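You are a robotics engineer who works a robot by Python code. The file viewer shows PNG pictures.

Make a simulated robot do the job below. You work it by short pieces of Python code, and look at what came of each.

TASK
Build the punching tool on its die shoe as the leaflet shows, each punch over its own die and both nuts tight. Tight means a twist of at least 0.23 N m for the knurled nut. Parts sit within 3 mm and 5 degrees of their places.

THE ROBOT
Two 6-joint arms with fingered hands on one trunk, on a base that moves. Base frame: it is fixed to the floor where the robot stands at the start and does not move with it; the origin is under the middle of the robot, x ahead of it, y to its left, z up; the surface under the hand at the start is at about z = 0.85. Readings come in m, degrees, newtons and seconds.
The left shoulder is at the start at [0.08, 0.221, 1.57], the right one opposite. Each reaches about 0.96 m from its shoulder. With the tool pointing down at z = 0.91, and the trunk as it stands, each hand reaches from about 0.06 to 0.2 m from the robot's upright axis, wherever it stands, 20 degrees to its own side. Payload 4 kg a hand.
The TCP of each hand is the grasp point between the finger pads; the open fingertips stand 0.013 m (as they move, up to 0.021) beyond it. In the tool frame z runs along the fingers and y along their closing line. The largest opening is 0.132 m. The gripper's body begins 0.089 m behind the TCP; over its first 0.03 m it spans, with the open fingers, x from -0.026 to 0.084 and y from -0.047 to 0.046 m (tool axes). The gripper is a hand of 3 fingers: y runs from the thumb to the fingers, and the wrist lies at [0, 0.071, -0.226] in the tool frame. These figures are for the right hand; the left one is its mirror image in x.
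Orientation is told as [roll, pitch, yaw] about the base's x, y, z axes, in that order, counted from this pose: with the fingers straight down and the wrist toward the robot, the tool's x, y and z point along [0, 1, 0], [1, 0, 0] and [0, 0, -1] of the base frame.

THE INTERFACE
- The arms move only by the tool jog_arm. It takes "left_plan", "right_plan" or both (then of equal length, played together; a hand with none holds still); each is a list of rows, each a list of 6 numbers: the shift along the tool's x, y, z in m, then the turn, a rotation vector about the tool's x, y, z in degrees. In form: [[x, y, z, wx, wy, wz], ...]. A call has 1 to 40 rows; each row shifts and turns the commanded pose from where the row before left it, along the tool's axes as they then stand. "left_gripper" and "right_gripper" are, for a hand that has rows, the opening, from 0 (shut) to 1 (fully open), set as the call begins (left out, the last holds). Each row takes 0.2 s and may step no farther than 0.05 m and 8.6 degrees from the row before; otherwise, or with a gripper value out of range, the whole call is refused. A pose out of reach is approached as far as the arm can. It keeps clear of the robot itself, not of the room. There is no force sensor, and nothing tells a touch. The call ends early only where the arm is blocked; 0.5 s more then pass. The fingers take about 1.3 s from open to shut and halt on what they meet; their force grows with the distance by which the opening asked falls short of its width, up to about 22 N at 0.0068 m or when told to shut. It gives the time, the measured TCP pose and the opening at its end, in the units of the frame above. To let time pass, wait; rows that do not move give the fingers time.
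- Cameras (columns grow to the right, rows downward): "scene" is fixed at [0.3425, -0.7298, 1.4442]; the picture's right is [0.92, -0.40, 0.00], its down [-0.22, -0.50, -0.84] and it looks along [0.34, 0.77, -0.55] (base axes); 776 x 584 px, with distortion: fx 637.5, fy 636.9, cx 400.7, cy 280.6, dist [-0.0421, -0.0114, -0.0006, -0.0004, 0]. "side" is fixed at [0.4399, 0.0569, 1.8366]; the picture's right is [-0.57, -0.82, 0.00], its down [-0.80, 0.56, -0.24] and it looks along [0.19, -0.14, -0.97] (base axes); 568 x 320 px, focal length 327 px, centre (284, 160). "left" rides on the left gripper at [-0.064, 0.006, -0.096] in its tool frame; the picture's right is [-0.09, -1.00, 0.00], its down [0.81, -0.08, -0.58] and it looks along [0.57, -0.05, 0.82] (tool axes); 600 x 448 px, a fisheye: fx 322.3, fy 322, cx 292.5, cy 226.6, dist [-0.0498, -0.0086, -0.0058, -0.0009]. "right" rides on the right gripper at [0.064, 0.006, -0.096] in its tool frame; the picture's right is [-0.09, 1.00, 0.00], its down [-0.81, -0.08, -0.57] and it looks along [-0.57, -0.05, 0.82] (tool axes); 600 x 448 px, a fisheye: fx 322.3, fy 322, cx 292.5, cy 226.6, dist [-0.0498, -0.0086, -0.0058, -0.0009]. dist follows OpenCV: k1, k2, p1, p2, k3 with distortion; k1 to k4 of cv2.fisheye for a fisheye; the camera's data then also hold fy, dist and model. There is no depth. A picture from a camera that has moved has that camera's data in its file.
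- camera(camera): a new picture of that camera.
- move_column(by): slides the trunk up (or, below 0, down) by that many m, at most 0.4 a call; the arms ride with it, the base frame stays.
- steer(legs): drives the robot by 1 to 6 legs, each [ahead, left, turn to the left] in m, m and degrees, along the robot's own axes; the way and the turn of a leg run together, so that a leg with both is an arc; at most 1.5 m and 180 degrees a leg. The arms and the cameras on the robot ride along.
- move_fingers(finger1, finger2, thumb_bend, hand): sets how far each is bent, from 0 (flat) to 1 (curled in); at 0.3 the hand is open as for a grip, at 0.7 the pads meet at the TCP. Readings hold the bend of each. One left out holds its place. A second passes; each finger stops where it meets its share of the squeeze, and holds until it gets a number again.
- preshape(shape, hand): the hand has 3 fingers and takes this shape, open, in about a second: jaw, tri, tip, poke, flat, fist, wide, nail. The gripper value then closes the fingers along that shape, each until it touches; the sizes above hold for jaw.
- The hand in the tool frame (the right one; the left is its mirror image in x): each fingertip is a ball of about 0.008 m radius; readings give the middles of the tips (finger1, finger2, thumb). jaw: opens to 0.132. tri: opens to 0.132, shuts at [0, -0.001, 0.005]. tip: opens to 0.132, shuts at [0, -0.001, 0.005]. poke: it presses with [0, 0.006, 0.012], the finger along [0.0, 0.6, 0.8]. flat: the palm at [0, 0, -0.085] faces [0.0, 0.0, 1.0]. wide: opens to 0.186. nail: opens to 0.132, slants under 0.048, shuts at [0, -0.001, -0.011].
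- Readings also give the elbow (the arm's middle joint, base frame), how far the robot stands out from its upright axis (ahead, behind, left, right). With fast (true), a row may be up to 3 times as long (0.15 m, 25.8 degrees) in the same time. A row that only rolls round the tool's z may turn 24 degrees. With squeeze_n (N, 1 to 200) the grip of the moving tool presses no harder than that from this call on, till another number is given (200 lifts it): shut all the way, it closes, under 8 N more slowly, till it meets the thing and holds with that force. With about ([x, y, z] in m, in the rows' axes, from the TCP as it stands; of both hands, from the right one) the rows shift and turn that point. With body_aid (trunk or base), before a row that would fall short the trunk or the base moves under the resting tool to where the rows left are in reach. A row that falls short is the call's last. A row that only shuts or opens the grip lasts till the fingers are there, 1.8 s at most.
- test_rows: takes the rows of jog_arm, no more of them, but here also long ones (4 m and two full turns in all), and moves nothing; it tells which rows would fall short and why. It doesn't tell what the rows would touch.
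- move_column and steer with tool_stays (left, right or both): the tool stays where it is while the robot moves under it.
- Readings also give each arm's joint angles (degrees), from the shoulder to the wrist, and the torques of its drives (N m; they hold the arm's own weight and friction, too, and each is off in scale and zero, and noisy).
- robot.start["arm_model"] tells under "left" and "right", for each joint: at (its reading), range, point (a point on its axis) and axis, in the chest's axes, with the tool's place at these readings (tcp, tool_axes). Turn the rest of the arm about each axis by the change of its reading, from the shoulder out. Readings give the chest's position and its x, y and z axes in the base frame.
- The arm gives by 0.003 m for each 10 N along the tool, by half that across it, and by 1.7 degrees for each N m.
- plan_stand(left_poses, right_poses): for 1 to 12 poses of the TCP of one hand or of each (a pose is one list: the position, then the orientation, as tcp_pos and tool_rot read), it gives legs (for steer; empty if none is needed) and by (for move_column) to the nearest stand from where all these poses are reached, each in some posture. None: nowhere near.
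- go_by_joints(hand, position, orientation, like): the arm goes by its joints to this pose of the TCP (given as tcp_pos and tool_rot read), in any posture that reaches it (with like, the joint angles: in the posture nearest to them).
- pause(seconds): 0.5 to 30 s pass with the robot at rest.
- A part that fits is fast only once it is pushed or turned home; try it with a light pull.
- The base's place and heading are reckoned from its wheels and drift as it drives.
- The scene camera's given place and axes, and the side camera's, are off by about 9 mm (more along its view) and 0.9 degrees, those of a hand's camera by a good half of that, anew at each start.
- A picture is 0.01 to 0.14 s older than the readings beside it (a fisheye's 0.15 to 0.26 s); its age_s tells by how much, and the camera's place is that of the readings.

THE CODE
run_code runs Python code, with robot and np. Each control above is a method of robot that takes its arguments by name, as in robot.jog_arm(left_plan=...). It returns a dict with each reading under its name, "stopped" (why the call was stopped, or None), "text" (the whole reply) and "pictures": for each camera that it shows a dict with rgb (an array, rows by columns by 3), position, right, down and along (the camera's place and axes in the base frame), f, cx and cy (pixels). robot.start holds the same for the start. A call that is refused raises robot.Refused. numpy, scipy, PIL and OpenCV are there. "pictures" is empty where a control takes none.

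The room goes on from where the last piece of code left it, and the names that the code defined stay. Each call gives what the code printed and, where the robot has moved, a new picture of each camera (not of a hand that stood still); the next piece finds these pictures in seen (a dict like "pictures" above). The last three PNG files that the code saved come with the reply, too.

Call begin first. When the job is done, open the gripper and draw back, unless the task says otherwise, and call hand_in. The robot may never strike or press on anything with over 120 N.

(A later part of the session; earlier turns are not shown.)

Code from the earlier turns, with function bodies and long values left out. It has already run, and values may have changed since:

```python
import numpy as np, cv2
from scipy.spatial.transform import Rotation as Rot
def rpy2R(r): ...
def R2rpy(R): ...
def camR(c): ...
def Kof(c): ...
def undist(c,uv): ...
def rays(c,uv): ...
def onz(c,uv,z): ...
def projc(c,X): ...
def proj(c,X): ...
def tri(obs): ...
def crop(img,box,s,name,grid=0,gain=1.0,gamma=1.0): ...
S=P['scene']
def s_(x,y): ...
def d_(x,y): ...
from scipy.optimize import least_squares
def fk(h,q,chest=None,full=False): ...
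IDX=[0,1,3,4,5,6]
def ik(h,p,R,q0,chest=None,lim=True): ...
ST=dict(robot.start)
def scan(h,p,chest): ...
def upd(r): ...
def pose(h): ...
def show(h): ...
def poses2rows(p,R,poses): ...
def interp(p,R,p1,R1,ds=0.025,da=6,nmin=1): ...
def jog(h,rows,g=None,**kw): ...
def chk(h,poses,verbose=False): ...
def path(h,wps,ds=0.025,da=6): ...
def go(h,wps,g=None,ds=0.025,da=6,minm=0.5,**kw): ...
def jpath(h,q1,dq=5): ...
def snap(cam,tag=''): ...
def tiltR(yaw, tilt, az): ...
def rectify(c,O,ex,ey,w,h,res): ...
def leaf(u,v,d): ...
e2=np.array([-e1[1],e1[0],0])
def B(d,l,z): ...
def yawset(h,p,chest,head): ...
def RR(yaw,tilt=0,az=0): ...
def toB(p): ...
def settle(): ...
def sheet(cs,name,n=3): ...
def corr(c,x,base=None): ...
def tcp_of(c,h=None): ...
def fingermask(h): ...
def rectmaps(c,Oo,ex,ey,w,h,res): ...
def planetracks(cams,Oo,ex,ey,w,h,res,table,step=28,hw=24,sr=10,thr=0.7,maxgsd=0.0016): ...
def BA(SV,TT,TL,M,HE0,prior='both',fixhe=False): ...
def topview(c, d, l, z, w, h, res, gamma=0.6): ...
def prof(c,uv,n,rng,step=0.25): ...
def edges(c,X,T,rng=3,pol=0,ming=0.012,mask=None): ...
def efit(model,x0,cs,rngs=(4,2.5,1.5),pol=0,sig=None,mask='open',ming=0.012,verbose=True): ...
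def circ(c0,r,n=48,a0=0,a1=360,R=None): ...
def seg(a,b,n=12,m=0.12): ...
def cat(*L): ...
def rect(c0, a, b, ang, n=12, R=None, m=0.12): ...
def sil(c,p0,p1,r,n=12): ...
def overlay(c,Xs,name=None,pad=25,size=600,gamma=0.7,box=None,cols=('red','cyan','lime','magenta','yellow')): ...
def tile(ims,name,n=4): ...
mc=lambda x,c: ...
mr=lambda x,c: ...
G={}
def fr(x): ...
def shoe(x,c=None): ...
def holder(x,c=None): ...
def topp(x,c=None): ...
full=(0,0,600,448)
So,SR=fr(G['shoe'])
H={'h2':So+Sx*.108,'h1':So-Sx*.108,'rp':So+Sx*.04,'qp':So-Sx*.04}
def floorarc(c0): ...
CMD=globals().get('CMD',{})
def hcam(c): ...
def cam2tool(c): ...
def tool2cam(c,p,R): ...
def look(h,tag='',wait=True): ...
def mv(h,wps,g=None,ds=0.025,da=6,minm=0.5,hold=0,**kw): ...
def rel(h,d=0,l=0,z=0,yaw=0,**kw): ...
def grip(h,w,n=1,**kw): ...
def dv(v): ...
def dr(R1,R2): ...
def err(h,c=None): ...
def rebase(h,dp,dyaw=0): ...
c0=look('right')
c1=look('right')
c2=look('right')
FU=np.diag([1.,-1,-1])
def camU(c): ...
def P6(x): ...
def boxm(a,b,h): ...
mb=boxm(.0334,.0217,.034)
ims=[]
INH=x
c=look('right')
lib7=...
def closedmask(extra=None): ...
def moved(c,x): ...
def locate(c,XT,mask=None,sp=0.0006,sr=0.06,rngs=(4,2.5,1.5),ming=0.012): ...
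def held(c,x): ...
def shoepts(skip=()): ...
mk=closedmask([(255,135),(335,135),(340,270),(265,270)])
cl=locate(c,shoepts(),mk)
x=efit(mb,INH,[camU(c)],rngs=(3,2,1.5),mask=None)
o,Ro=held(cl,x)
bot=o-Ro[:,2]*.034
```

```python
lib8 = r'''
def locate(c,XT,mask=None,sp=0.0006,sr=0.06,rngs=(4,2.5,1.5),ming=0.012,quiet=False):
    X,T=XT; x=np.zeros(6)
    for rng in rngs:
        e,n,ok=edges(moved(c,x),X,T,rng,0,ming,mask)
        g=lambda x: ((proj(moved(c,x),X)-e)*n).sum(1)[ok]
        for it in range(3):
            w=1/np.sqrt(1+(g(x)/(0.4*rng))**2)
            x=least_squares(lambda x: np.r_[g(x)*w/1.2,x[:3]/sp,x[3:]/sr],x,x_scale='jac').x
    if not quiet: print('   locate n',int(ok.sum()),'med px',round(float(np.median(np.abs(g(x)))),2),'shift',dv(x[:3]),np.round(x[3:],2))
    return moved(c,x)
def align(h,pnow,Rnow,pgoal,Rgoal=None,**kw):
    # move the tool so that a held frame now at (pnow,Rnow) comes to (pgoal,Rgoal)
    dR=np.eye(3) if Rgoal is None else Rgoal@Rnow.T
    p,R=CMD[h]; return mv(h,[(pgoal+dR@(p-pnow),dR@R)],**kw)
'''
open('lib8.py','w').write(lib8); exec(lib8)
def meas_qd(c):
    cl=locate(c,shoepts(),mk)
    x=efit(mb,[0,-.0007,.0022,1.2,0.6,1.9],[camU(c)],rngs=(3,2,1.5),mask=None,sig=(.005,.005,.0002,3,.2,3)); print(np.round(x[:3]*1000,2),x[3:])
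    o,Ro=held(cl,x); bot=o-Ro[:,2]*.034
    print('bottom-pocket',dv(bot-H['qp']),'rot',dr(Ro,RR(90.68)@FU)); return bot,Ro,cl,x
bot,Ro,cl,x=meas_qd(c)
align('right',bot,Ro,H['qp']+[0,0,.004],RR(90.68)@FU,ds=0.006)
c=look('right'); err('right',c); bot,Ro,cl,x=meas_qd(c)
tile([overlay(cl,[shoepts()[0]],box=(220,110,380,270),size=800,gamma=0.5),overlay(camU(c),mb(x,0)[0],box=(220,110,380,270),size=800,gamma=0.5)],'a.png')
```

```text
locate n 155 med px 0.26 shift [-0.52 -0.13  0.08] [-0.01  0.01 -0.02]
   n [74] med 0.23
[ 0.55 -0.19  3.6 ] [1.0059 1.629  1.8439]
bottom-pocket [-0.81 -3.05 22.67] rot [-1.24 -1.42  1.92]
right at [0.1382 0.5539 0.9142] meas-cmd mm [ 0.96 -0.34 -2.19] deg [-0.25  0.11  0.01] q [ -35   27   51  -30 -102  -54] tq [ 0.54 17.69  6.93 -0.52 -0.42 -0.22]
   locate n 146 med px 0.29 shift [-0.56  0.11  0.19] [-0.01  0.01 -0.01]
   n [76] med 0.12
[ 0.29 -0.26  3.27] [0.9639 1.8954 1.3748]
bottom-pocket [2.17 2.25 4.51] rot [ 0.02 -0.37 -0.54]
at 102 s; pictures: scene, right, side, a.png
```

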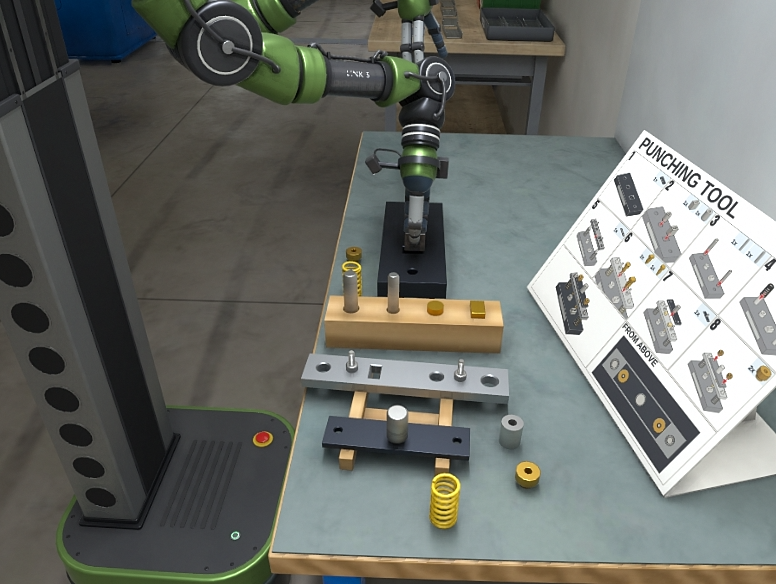

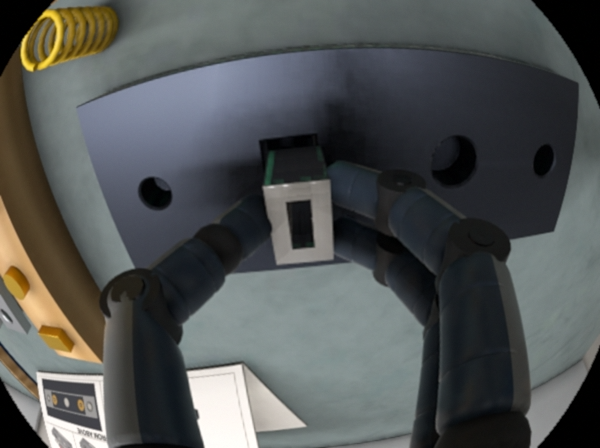

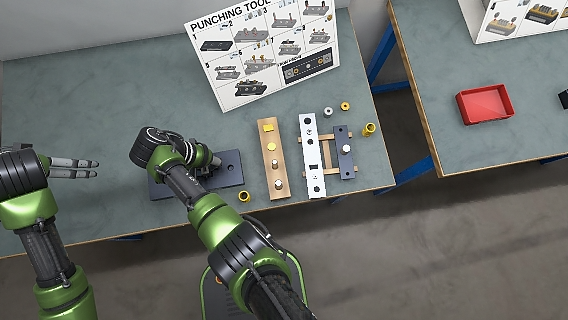

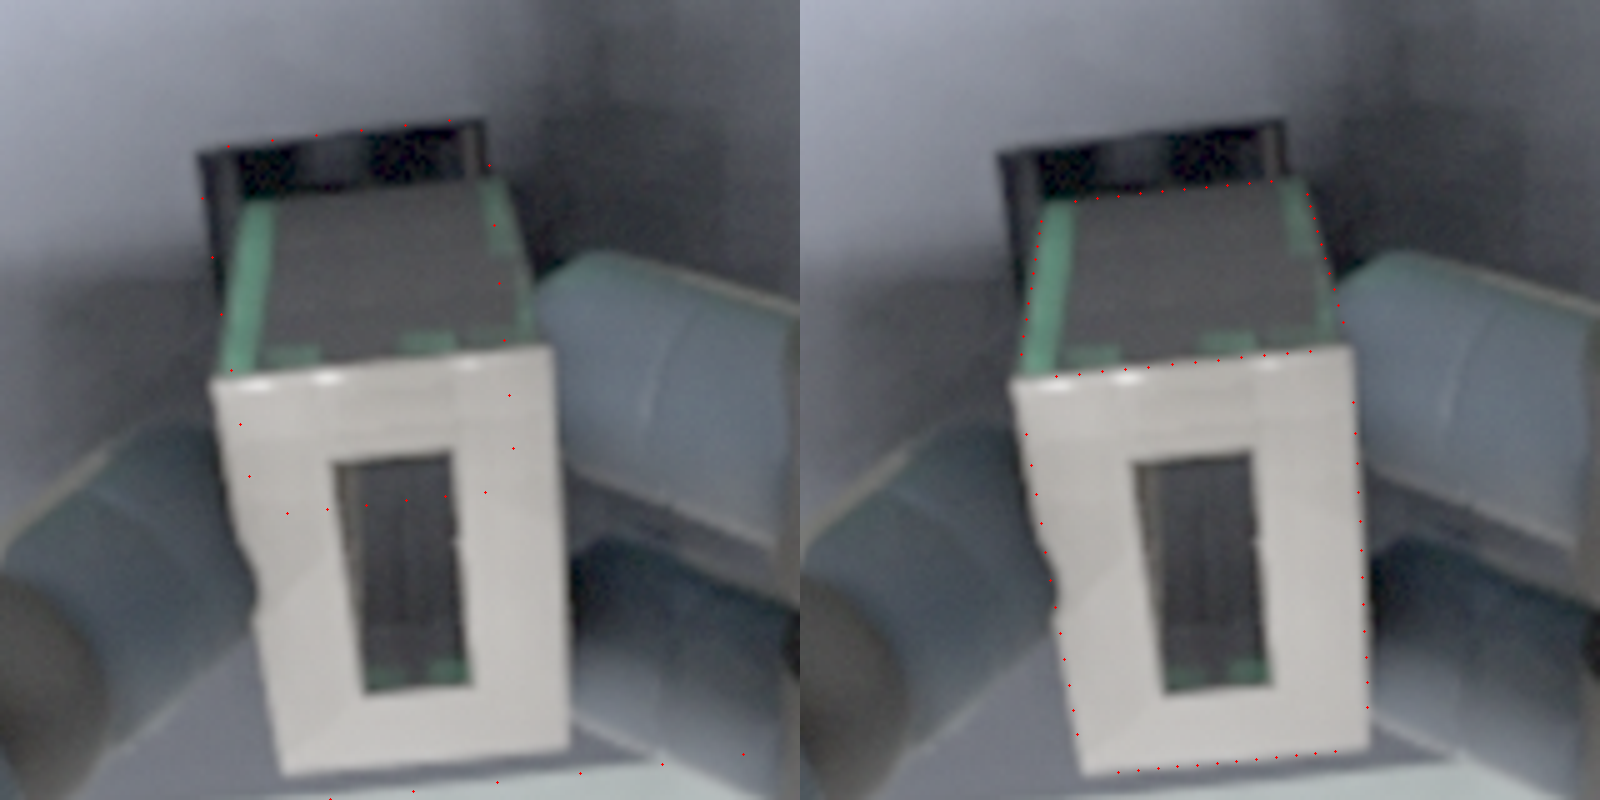

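```python
lib9 = r'''
def efit(model,x0,cs,rngs=(4,2.5,1.5),pol=0,sig=None,mask='open',ming=0.012,verbose=True,xinit=None):
    x0=np.array(x0,float); x=x0.copy() if xinit is None else np.array(xinit,float)
    for rng in rngs:
        E=[]
        for k,c in enumerate(cs):
            X,T=model(x,c); mk=(fingermask(c['cam']) if c.get('cam') in('left','right') else None) if isinstance(mask,str) else (mask[k] if isinstance(mask,list) else mask)
            E.append(edges(c,X,T,rng,pol,ming,mk))
        g=lambda x: np.concatenate([(((proj(c,model(x,c)[0])-e)*n).sum(1))[ok] for c,(e,n,ok) in zip(cs,E)])
        for it in range(3):
            w=1/np.sqrt(1+(g(x)/(0.35*rng))**2)
            x=least_squares(lambda x: np.r_[g(x)*w/0.8,[] if sig is None else (x-x0)/np.array(sig)],x,x_scale='jac').x
    if verbose: print('   n',[int(e[2].sum()) for e in E],'med',round(float(np.median(np.abs(g(x)))),2))
    return x
'''
open('lib9.py','w').write(lib9); exec(lib9)
mb=boxm(.0338,.0219,.034)
def meas_qd(c):
    cl=locate(c,shoepts(),mk)
    x=efit(mb,[0,-.0007,.0022,1.2,0.6,1.9],[camU(c)],rngs=(3,2,1.5),mask=None,sig=(.005,.005,.0004,3,.4,3)); print(np.round(x[:3]*1000,2),x[3:])
    o,Ro=held(cl,x); bot=o-Ro[:,2]*.034
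    print('bottom-pocket',dv(bot-H['qp']),'rot',dr(Ro,RR(90.68)@FU)); return bot,Ro,cl,x
bot,Ro,cl,x=meas_qd(c)
for k in range(2):
    align('right',bot,Ro,H['qp']+[0,0,.003],None,ds=0.006,hold=2)
    c=look('right'); bot,Ro,cl,x=meas_qd(c); err('right',cl)
jog('right',[[0]*6]*3); c=look('right'); bot,Ro,cl,x=meas_qd(c); err('right',cl)
tile([overlay(cl,[shoepts()[0]],box=(220,110,380,270),size=800,gamma=0.5),overlay(camU(c),mb(x,0)[0],box=(220,110,380,270),size=800,gamma=0.5)],'a.png')
```

```text
locate n 146 med px 0.29 shift [-0.56  0.11  0.19] [-0.01  0.01 -0.01]
   n [76] med 0.2
[-0.42 -0.23  2.32] [0.9241 1.4059 1.4211]
bottom-pocket [2.56 2.25 3.54] rot [ 0.06  0.12 -0.49]
   locate n 147 med px 0.3 shift [-0.89  0.65 -0.73] [ 0.01  0.02 -0.01]
   n [78] med 0.26
[-0.25 -0.12  2.52] [0.161  1.3645 1.9813]
bottom-pocket [ 0.22 -0.14  3.47] rot [0.85 0.16 0.08]
right at [0.1355 0.5513 0.9141] meas-cmd mm [ 0.8  -0.76 -1.74] deg [-0.25  0.13  0.01] q [ -35   26   52  -31 -103  -55] tq [ 0.09 17.49  7.22 -0.59 -0.31 -0.12]
   locate n 147 med px 0.33 shift [-0.84  0.68 -0.75] [ 0.01  0.02 -0.01]
   n [78] med 0.31
[-0.21 -0.14  2.58] [0.3974 1.3541 1.8686]
bottom-pocket [ 0.18 -0.24  3.51] rot [ 0.61  0.17 -0.03]
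right at [0.1355 0.5513 0.9141] meas-cmd mm [ 1.02 -0.89 -1.29] deg [-0.25  0.13  0.01] q [ -35   26   52  -31 -103  -55] tq [ 0.02 17.87  6.97 -0.64 -0.29 -0.19]
   locate n 147 med px 0.33 shift [-0.87  0.68 -0.73] [ 0.01  0.02 -0.01]
   n [78] med 0.27
[-0.29 -0.13  2.47] [0.2083 1.4136 2.0389]
bottom-pocket [ 0.29 -0.12  3.42] rot [0.8  0.11 0.13]
right at [0.1355 0.5513 0.9141] meas-cmd mm [ 1.03 -0.87 -1.28] deg [-0.25  0.13  0.01] q [ -35   26   52  -31 -103  -55] tq [-0.22 17.42  6.86 -0.4  -0.24 -0.13]
at 106 s; pictures: scene, side, a.png
```

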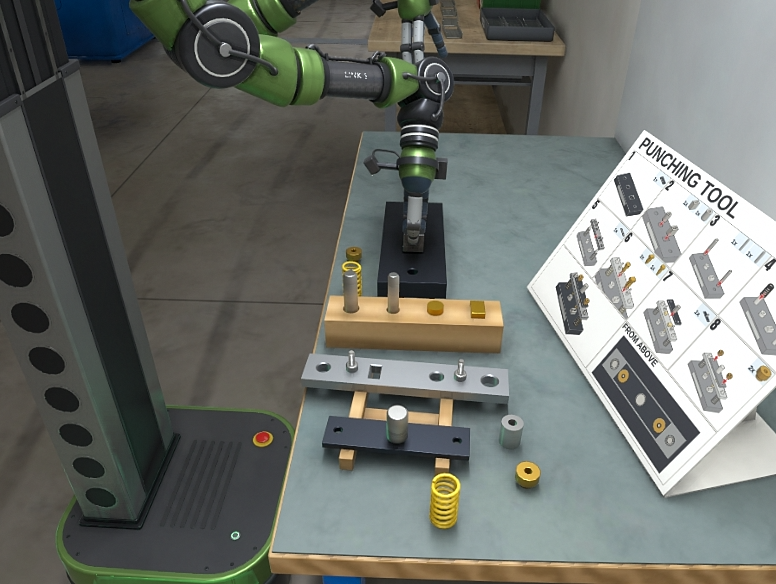

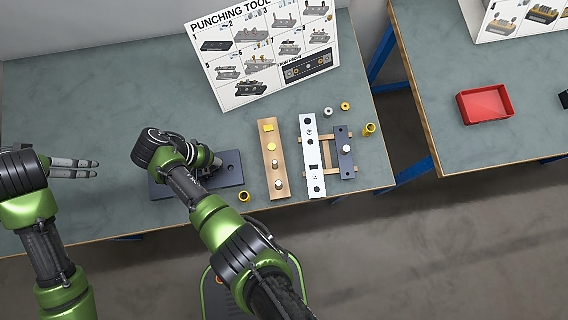

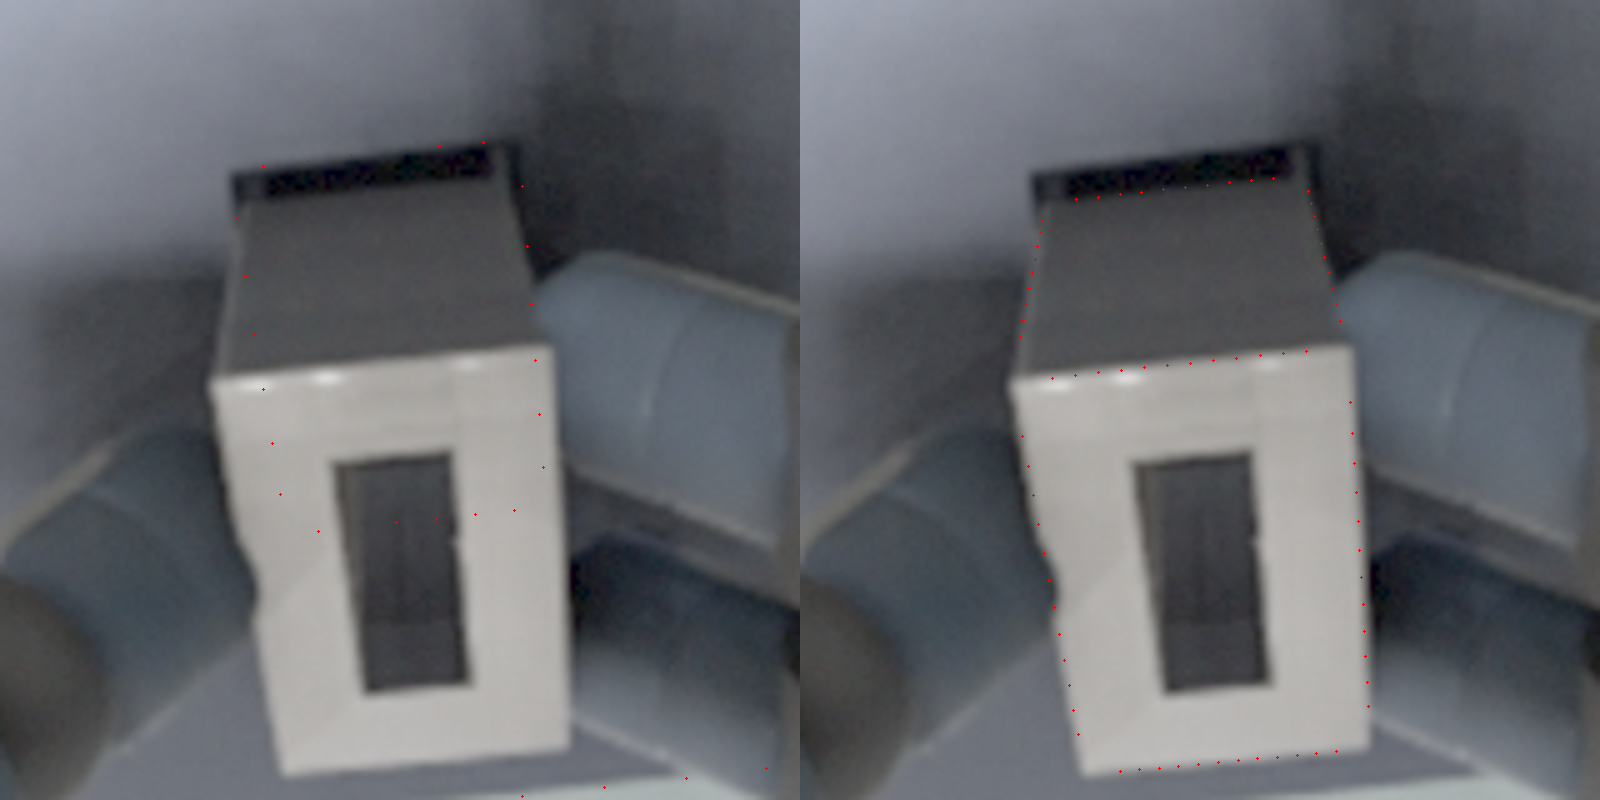

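```python
ims=[]
rel('right',z=-0.008,ds=0.002); c=look('right'); bot,Ro,cl,x=meas_qd(c); err('right',cl); ims.append(crop(c,(220,110,380,270),5,None,gamma=0.5))
if abs(x[2]-0.0025)<0.001 and bot[2]<H['qp'][2]-0.003:
    align('right',bot,Ro,H['qp']+[0,0,-.014],None,ds=0.002); c=look('right'); bot,Ro,cl,x=meas_qd(c); err('right',cl); ims.append(crop(c,(220,110,380,270),5,None,gamma=0.5))
tile(ims,'a.png')
```

```text
locate n 148 med px 0.36 shift [-0.07 -0.36 -0.25] [-0.04  0.01 -0.02]
   n [77] med 0.23
[-0.07  0.01  2.79] [0.5981 0.8805 1.7419]
bottom-pocket [-0.47  0.22 -4.1 ] rot [ 0.4   0.66 -0.17]
right at [0.1352 0.552  0.9062] meas-cmd mm [ 0.81 -0.14 -1.11] deg [-0.26  0.14 -0.  ] q [ -35   27   50  -30 -101  -54] tq [ 0.12 17.88  6.89 -0.65 -0.12  0.02]
   locate n 143 med px 0.51 shift [-1.    0.2   0.03] [-0.    0.01 -0.03]
   n [61] med 0.22
[-0.21 -0.17  2.44] [0.6564 0.4145 2.1353]
bottom-pocket [ -0.49   0.05 -15.66] rot [0.3  1.08 0.28]
right at [0.1353 0.5517 0.895 ] meas-cmd mm [ 0.43 -0.22 -2.43] deg [-0.3   0.1   0.05] q [-35  28  46 -30 -99 -52] tq [ 0.46 17.16  7.27 -0.63 -0.3  -0.19]
at 110 s; pictures: scene, right, side, a.png
```

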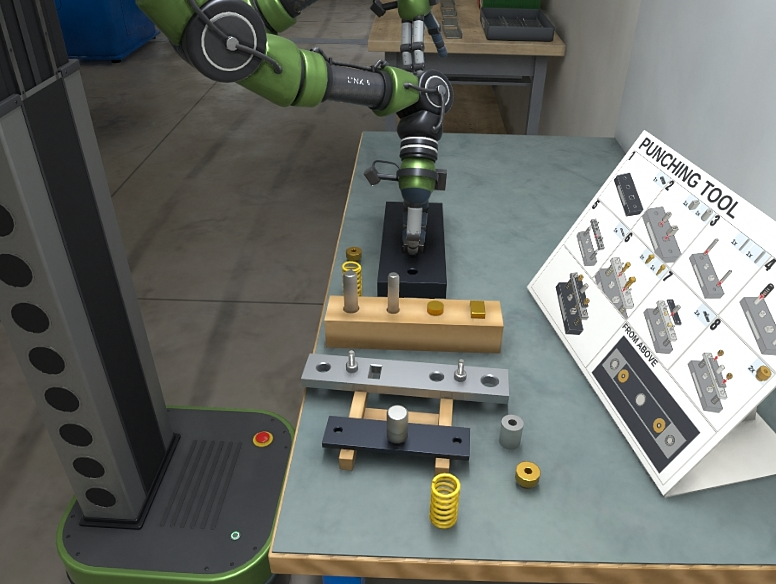

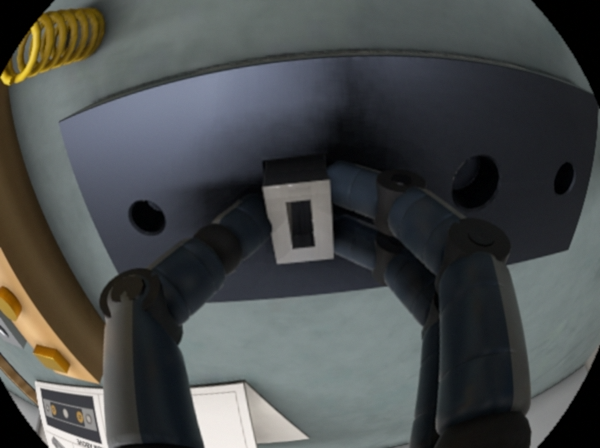

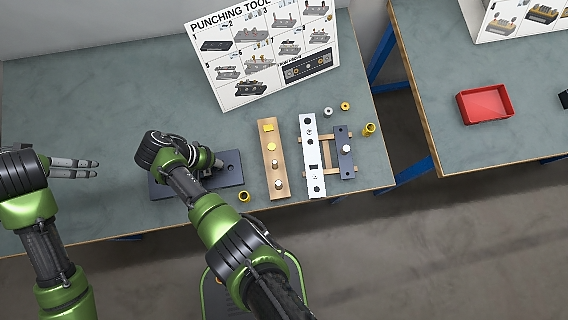

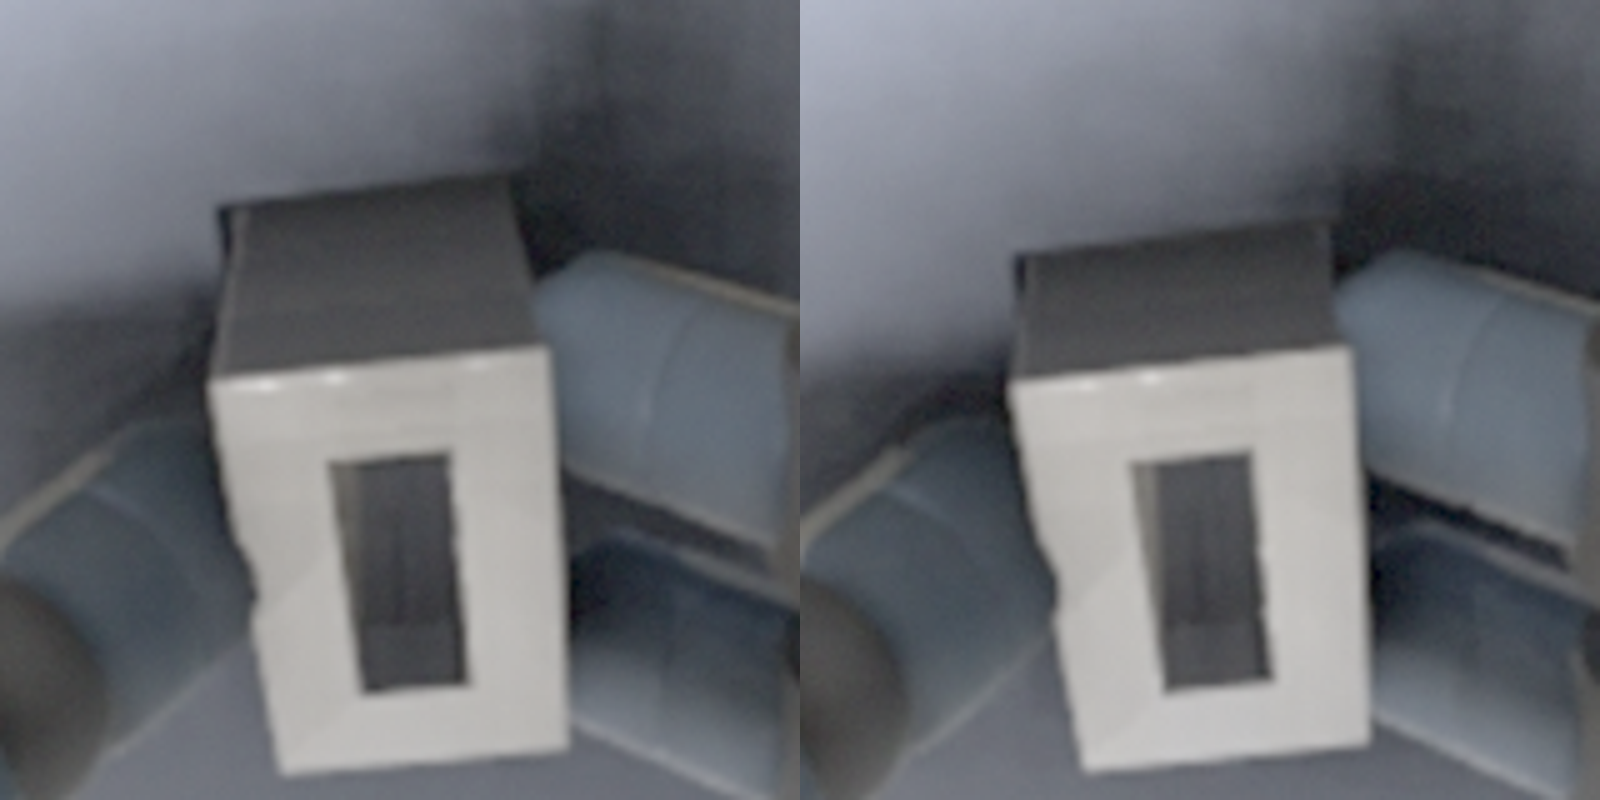

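```python
rel('right',z=-0.0018,ds=0.001,hold=1); c=look('right'); bot,Ro,cl,x=meas_qd(c); err('right',cl)
grip('right',0.045); c=look('right'); 
rel('right',z=0.04,ds=0.01); c=look('right'); cl=locate(c,shoepts(['qp']),closedmask()); err('right',cl)
x=efit(mr,[*toB(H['qp'])[:2],.896,.0338,.0219,0.7],[cl],sig=(1,1,1,1e-5,1e-5,100),mask=None); print(x,toB(H['qp']))
overlay(cl,mr(x,0)[0],'a.png',pad=50,size=800,gamma=0.5)
```

```text
locate n 144 med px 0.47 shift [-0.96  0.08  0.61] [-0.01  0.01 -0.01]
   n [59] med 0.21
[-0.23 -0.14  2.4 ] [1.3773 0.3454 1.9223]
bottom-pocket [ -0.5   -0.32 -16.37] rot [-0.45  1.16  0.01]
right at [0.1354 0.5518 0.8943] meas-cmd mm [ 0.45 -0.12 -1.29] deg [-0.34  0.1  -0.02] q [-35  28  46 -30 -99 -52] tq [-0.24 17.67  5.99 -0.18  0.14 -0.1 ]
grip 0.0403 [0.61, 0.61, 0.57] [[0.0118, 0.0244, 0.0038], [-0.0121, 0.0226, 0.0042], [0.0002, -0.0265, 0.002]]
   locate n 153 med px 0.31 shift [-1.42 -0.18 -0.18] [-0.    0.04 -0.02]
right at [0.1347 0.5516 0.9338] meas-cmd mm [-0.25 -0.37 -1.85] deg [-0.36  0.16 -0.02] q [ -35   25   58  -31 -106  -57] tq [ 0.45 17.19  6.28 -0.47 -0.34 -0.14]
   n [48] med 0.08
[0.1347 0.5522 0.896  0.0338 0.0219 0.6658] [0.1355 0.552  0.8791]
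at 115 s; pictures: scene, right, side, a.png
```

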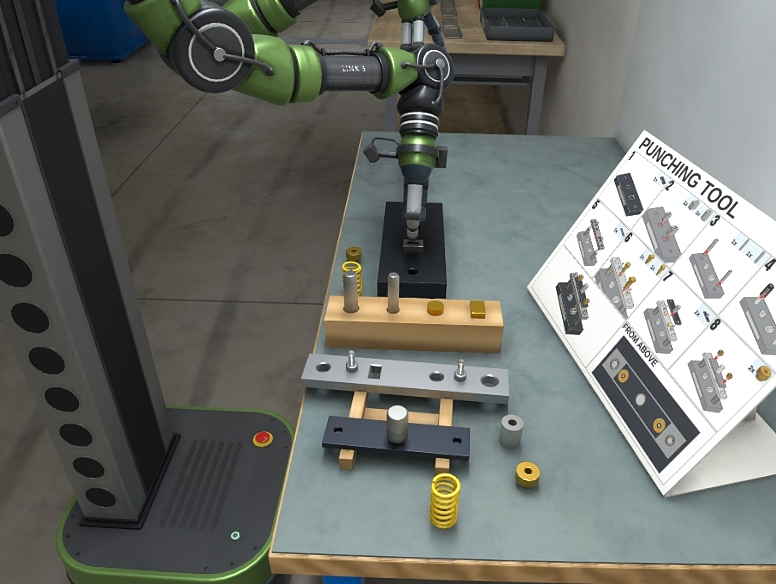

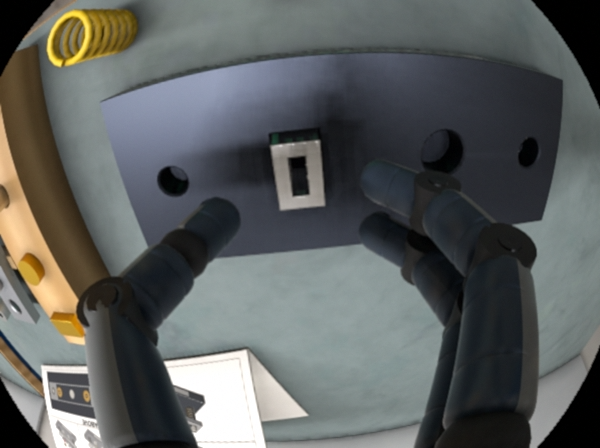

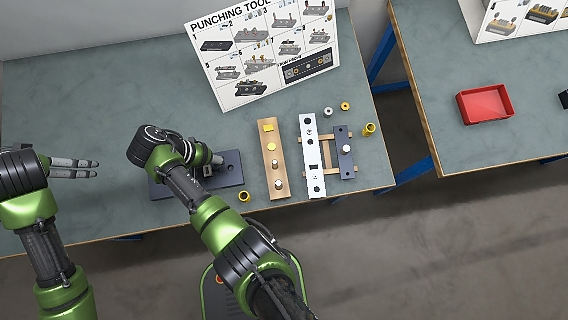

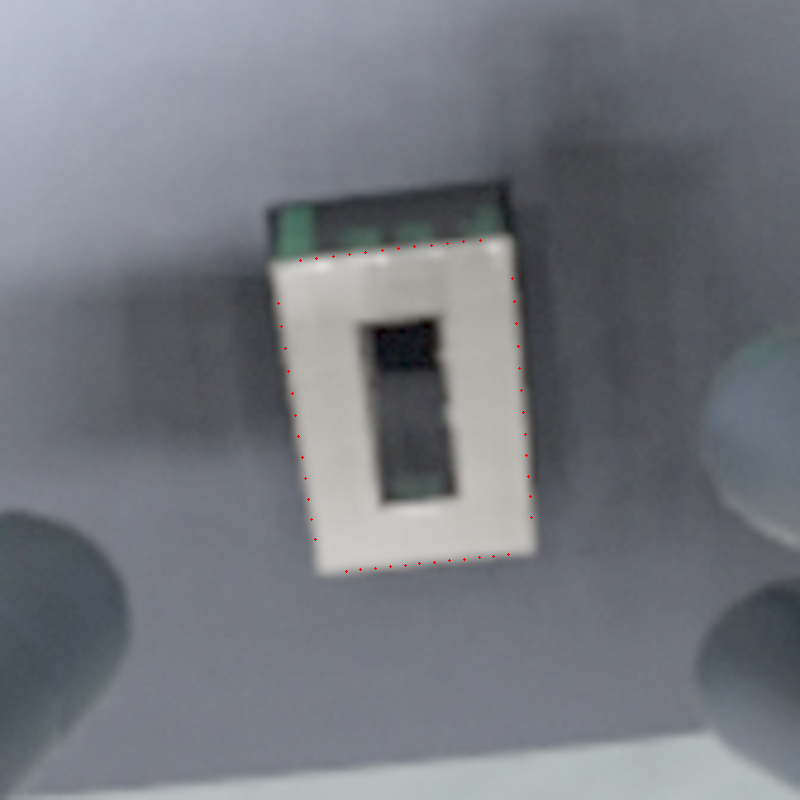

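```python
od=G['od']
def qat(h,p,R): 
    q,e=ik(h,p,R,ST[h+'_joint angles']); return np.round(q[IDX]).astype(int),round(e,4)
for y in (120,135,150): print(y,qat('right',B(od[0],od[1],.882),RR(y)))
rebase('right',[0,0,-0.001])
mv('right',[(B(.15,.55,1.0),RR(110)),(B(.22,.42,1.0),RR(125)),(B(.25,.2,1.0),RR(135)),(B(od[0],od[1],.96),RR(135)),(B(od[0],od[1],.915),RR(135),0.015)],g=0.041/0.132,ds=0.03)
c=look('right'); err('right',c)
x=efit(mc,od,[c],sig=(1,1,1e-5,1),mask=None); print(x,od)
overlay(c,mc(x,0)[0],'a.png',pad=70,size=800)
```

```text
120 (array([  11,   31,   37,  -41,  -48, -108]), 0.0)
135 (array([  13,   28,   43,  -32,  -40, -128]), 0.0)
150 (array([  14,   26,   46,  -18,  -34, -153]), 0.0)
right at [0.2648 0.1541 0.9164] meas-cmd mm [ 0.75 -1.37  1.38] deg [ 0.01 -0.07  0.03] q [  12   23   57  -28  -48 -135] tq [ 0.6  16.99  7.01 -0.35  0.49 -0.15]
numpy/_core/fromnumeric.py:3860: RuntimeWarning: Mean of empty slice.
  return _methods._mean(a, axis=axis, dtype=dtype,
numpy/_core/_methods.py:144: RuntimeWarning: invalid value encountered in scalar divide
  ret = ret.dtype.type(ret / rcount)
   n [0] med nan
[0.2641 0.1555 0.8838 0.013 ] [0.2641 0.1555 0.8838 0.013 ]
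at 121 s; pictures: scene, right, side, a.png
```

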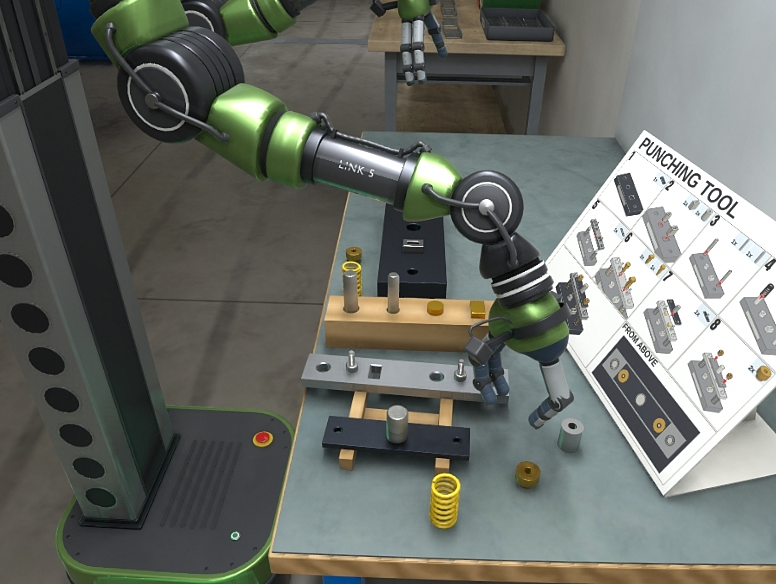

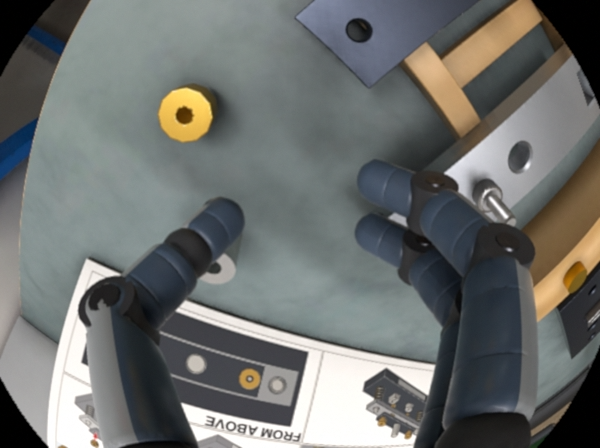

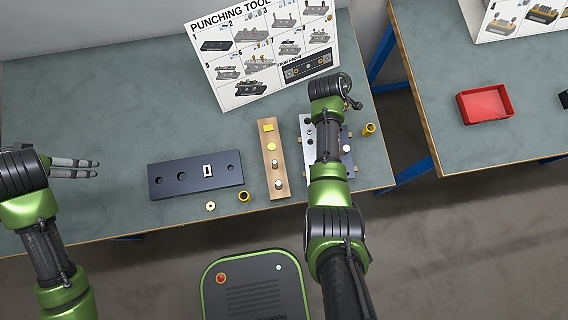

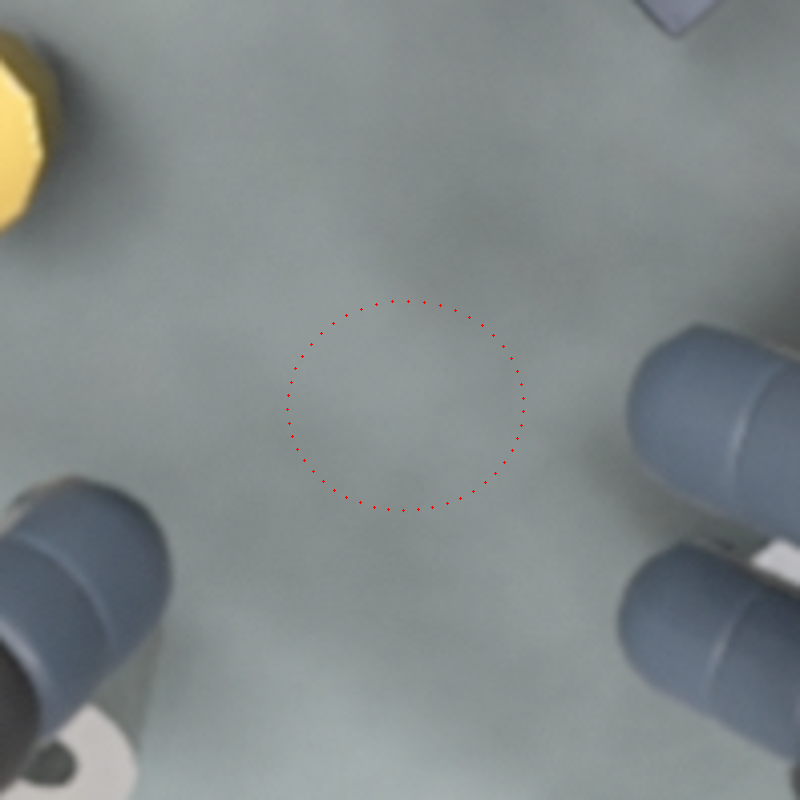

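```python
g0=onz(seen['scene'],(571,424),0.884); g1=onz(S,(512,421),0.884); guess=toB(g0)-toB(g1)+np.array([od[0],od[1],.884]); print(guess)
mv('right',[(B(od[0],od[1],.97),RR(135),0.015),(B(.29,.14,.97),RR(125))],g=1); ca=look('right'); err('right',ca)
mv('right',[(B(.22,.17,.99),RR(100))]); cb=look('right'); err('right',cb)
x=efit(mc,[*guess,.013],[ca,cb],rngs=(8,5,3,1.5),sig=(1,1,1e-5,1e-4)); print(x); odn=x
for k,m in (('holder',holder),('top',topp),('nutB',mc),('pr',mc),('pq',mr)):
    print(k,np.round((efit(m,G[k],[ca,cb],sig=[1,1,1e-5]+([100] if m in(holder,topp) else [1e-5])+[1e-5]*(len(G[k])-4))-G[k])[:4],4))
tile([overlay(cc,[mc(x,0)[0],holder(G['holder'])[0],topp(G['top'])[0],mc(G['nutB'],0)[0]],box=full,size=900) for cc in (ca,cb)],'a.png',2)
```

```text
[0.3345 0.1516 0.884 ]
right at [0.2911 0.1413 0.9705] meas-cmd mm [1.06 1.3  0.52] deg [ 0.   -0.01  0.09] q [  12   28   58  -31  -58 -128] tq [ 0.94 17.71  8.27 -0.42  0.3  -0.29]
right at [0.2195 0.1696 0.992 ] meas-cmd mm [-0.48 -0.39  2.04] deg [ 0.02 -0.03  0.  ] q [   9   19   76  -38  -82 -108] tq [ 0.53 15.97  7.86 -0.57  0.24 -0.26]
   n [48, 48] med 0.31
[0.3351 0.1529 0.884  0.013 ]
   n [109, 112] med 0.51
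holder [ 0.0001 -0.0001 -0.     -0.0393]
   n [32, 49] med 0.65
top [ 0.0001  0.     -0.     -0.0557]
   n [48, 48] med 0.7
nutB [ 0.0002  0.     -0.     -0.    ]
   n [48, 48] med 0.37
pr [-0.0006  0.0002 -0.     -0.    ]
   n [12, 18] med 0.31
pq [-0.      0.0004 -0.      0.    ]
at 125 s; pictures: scene, right, side, a.png
```

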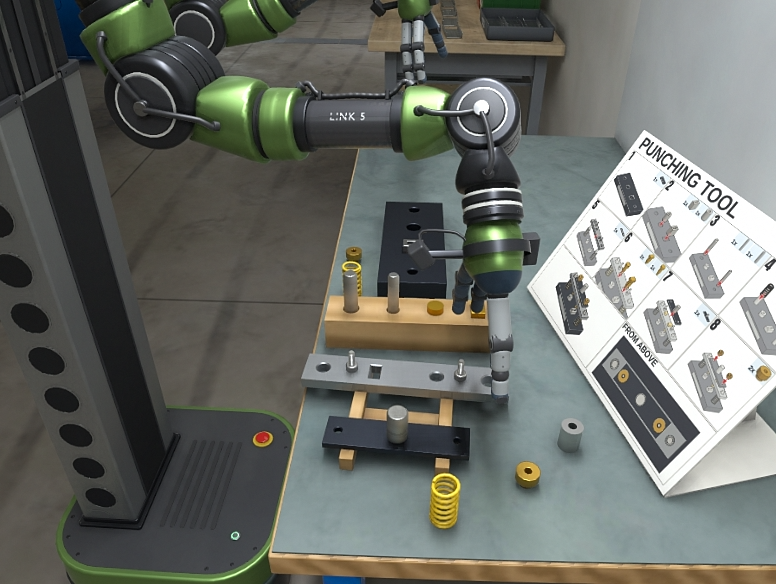

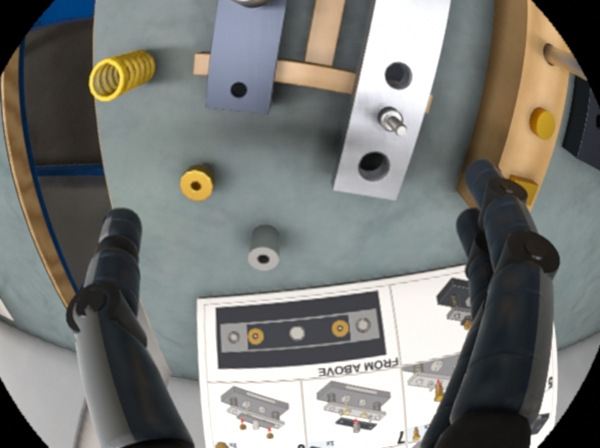

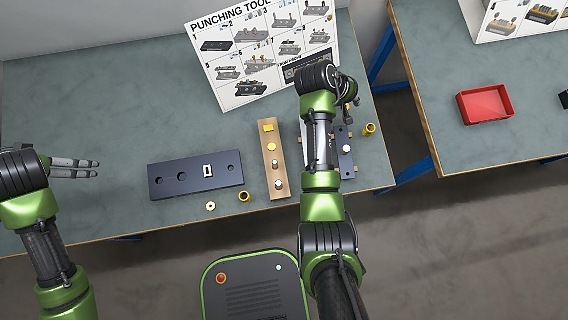

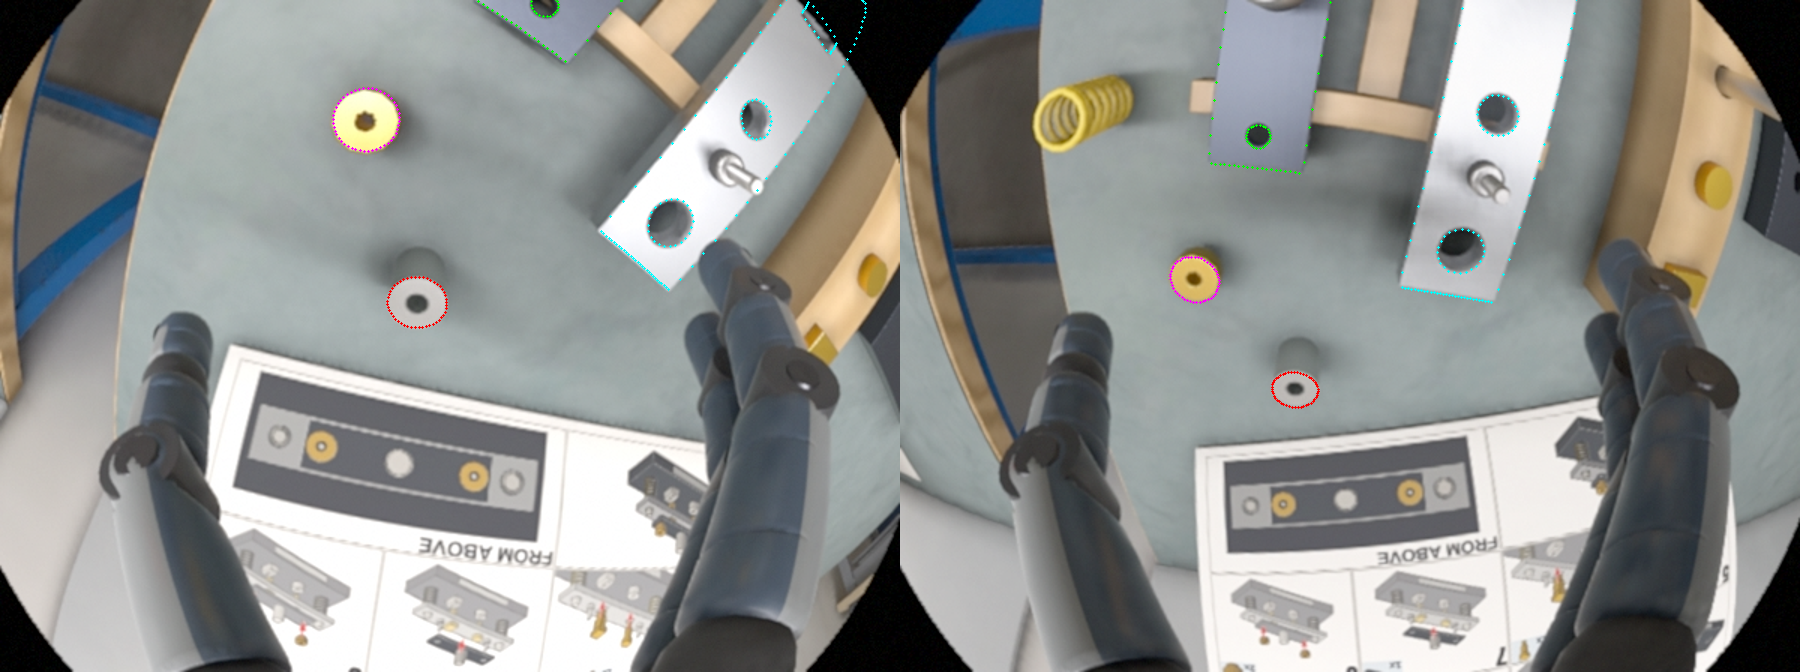

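```python
ch=(np.array(ST['chest position'])-[0,0,.09],np.array(ST['chest axes']).T)
for y in (115,130,145):
    print(y,[ (np.round(q[IDX]),round(e,4)) for q,e in (ik('right',B(odn[0],odn[1],z),RR(y),ST['right_joint angles'],ch) for z in (.882,.98))])
mv('right',[(B(.27,.16,1.06),RR(125))])
r=upd(robot.move_column(by=-0.09)); print(ST['chest position'])
c=look('right'); CMD['right']=cam2tool(c); err('right',c)
mv('right',[(B(odn[0],odn[1],.96),RR(125)),(B(odn[0],odn[1],.92),RR(125),0.015)],g=0.045/0.132)
c=look('right'); err('right',c)
x=efit(mc,odn,[c],sig=(1,1,1e-5,1),mask=None); print(x,odn)
overlay(c,mc(x,0)[0],'a.png',pad=70,size=800)
```

```text
115 [(array([   9.,   43.,   32.,  -39.,  -57., -107.]), 0.0), (array([   9.,   38.,   58.,  -34.,  -74., -121.]), 0.0)]
130 [(array([  11.,   38.,   40.,  -32.,  -51., -126.]), 0.0), (array([  11.,   35.,   63.,  -26.,  -67., -137.]), 0.0)]
145 [(array([  12.,   36.,   45.,  -21.,  -45., -147.]), 0.0), (array([  12.,   33.,   66.,  -16.,  -62., -154.]), 0.0)]
[0.2753, 0.3283, 1.4809]
right at [0.2707 0.1599 0.9714] meas-cmd mm [0. 0. 0.] deg [0. 0. 0.] q [  11   24   80  -28  -75 -136] tq [-0.74 17.29  7.65 -0.41  0.49 -0.15]
right at [0.3356 0.1521 0.9205] meas-cmd mm [ 0.52 -0.8   0.51] deg [-0.08 -0.32 -0.14] q [  10   36   52  -31  -61 -126] tq [ 0.24 20.27  8.06 -0.41  0.45 -0.23]
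   n [48] med 0.06
[0.3348 0.1538 0.884  0.0131] [0.3351 0.1529 0.884  0.013 ]
at 131 s; pictures: scene, right, left, side, a.png
```

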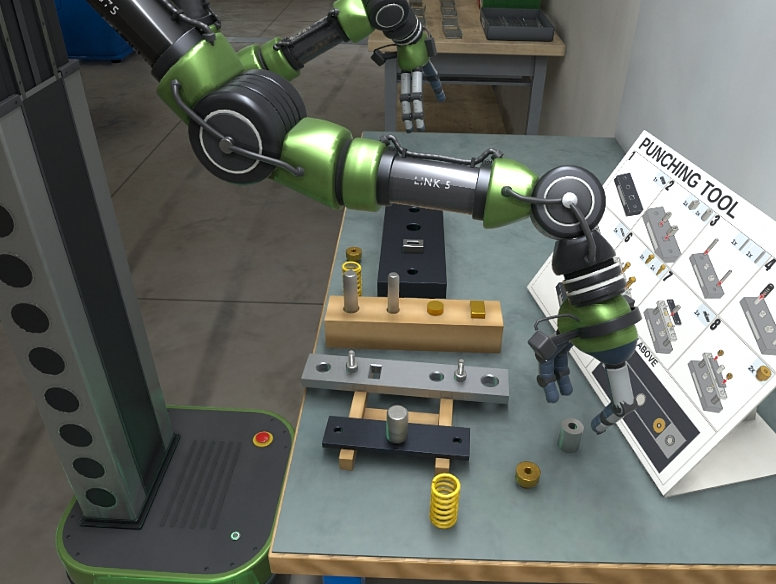

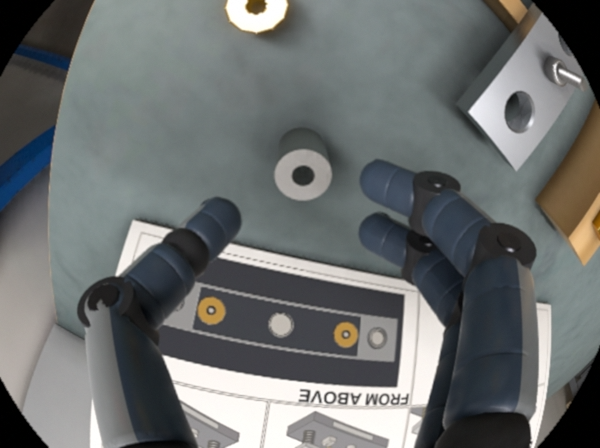

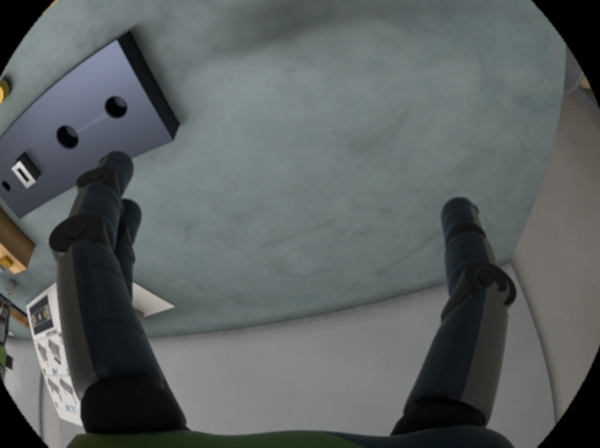

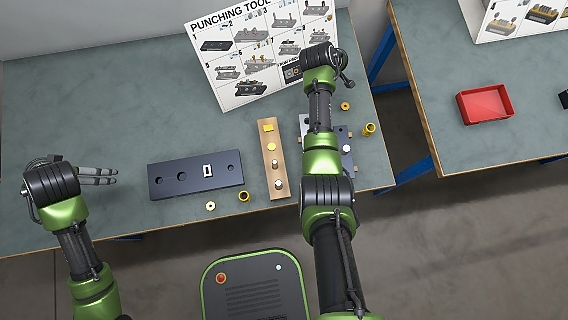

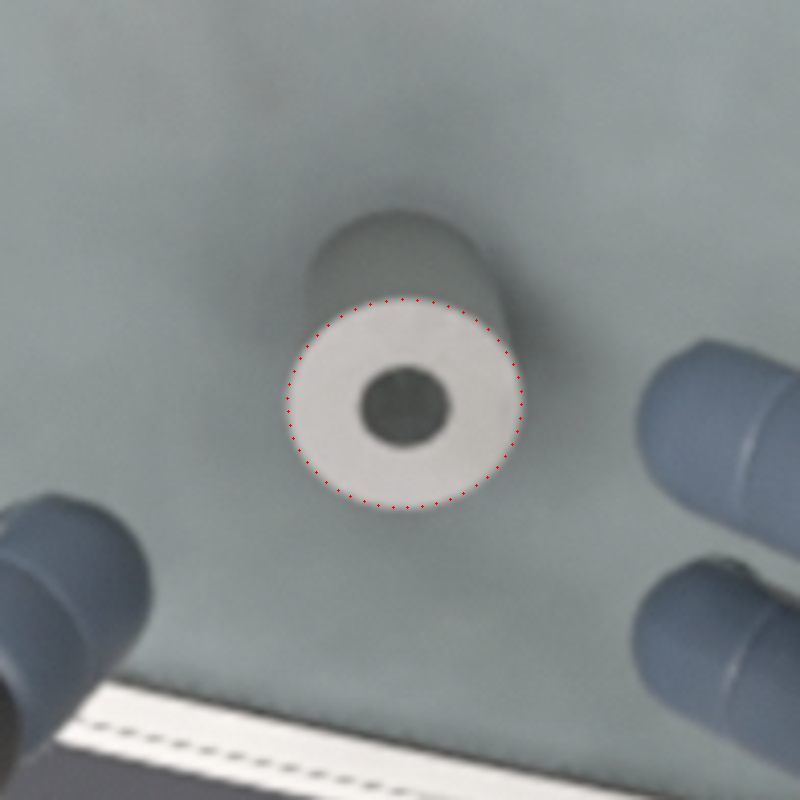

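```python
def to_true(h,c,pt,Rt=None,**kw):
    p,R=cam2tool(c); return align(h,p,R,np.array(pt),Rt,**kw)
def cylm(r,h,top=True,bot=True,rin=None,s0=0.1,s1=0.95):
    def m(x,c):
        o,R=P6([*x[:5],0]); b=o-R[:,2]*h; v=R.T@(np.array(c['position'])-b); a=np.degrees(np.arctan2(v[1],v[0])); L=[sil(c,o-R[:,2]*h*s0,o-R[:,2]*h*s1,r,10)]
        if top: L.append(circ(o,r,36,R=R))
        if rin: L.append(circ(o,rin,16,R=R))
        if bot: L.append(circ(b,r,14,a-60,a+68,R=R))
        return cat(*L)
    return m
Rg=RR(125)
to_true('right',c,B(x[0],x[1],.8825)-0.0018*Rg[:,1],Rg,ds=0.01); c0=look('right'); err('right',c0)
mo=cylm(.013,.034,rin=.005)
x0=efit(mo,[0,-.0018,.0015,0,0],[camU(c0)],rngs=(6,3,2,1.5),mask=None,sig=(.005,.005,.0005,.3,.3)); print(np.round(x0[:3]*1000,2),x0[3:])
if np.hypot(x0[0],x0[1]+.0018)<0.002:
    grip('right',0.034); grip('right',0,squeeze_n=15); c1=look('right')
    rel('right',z=0.03,ds=0.008); c2=look('right'); err('right',c2); print(ST['right_grip_width'],ST['right_fingertips'])
    xo=efit(mo,[0,-.0018,x0[2]+.0004,0,0],[camU(c2)],rngs=(5,3,2,1.5),mask=None,sig=(.005,.005,.0005,3,2)); print(np.round(xo[:3]*1000,2),xo[3:])
    tile([overlay(camU(cc),mo(xx,camU(cc))[0],box=(220,120,380,280),size=600) for cc,xx in ((c0,x0),(c1,xo),(c2,xo))],'a.png',3)
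```

```text
right at [0.336  0.1519 0.8829] meas-cmd mm [ 0.74 -1.22  0.87] deg [-0.09 -0.45 -0.12] q [  10   38   42  -34  -54 -121] tq [-0.31 20.54  7.48 -0.46  0.36 -0.2 ]
   n [81] med 0.22
[ 0.34 -0.83  1.19] [-0.0613  0.3562]
grip 0.0347 [0.6, 0.6, 0.59] [[0.0114, 0.0248, 0.0052], [-0.0124, 0.0237, 0.0047], [0.0007, -0.0267, 0.0039]]
grip 0.0197 [0.65, 0.65, 0.64] [[0.0124, 0.0162, 0.0044], [-0.0122, 0.0162, 0.0045], [-0.0009, -0.0176, 0.0025]]
right at [0.3346 0.1536 0.9119] meas-cmd mm [-0.67  0.56 -0.13] deg [-0.13 -0.43 -0.16] q [  10   36   50  -32  -60 -125] tq [-0.18 21.02  8.06 -0.51  0.45 -0.18]
0.0199 [[0.0124, 0.0162, 0.0044], [-0.0122, 0.0162, 0.0045], [-0.0009, -0.0176, 0.0025]]
   n [67] med 0.18
[ 0.3  -2.57  1.43] [2.2172 0.593 ]
at 138 s; pictures: scene, right, side, a.png
```

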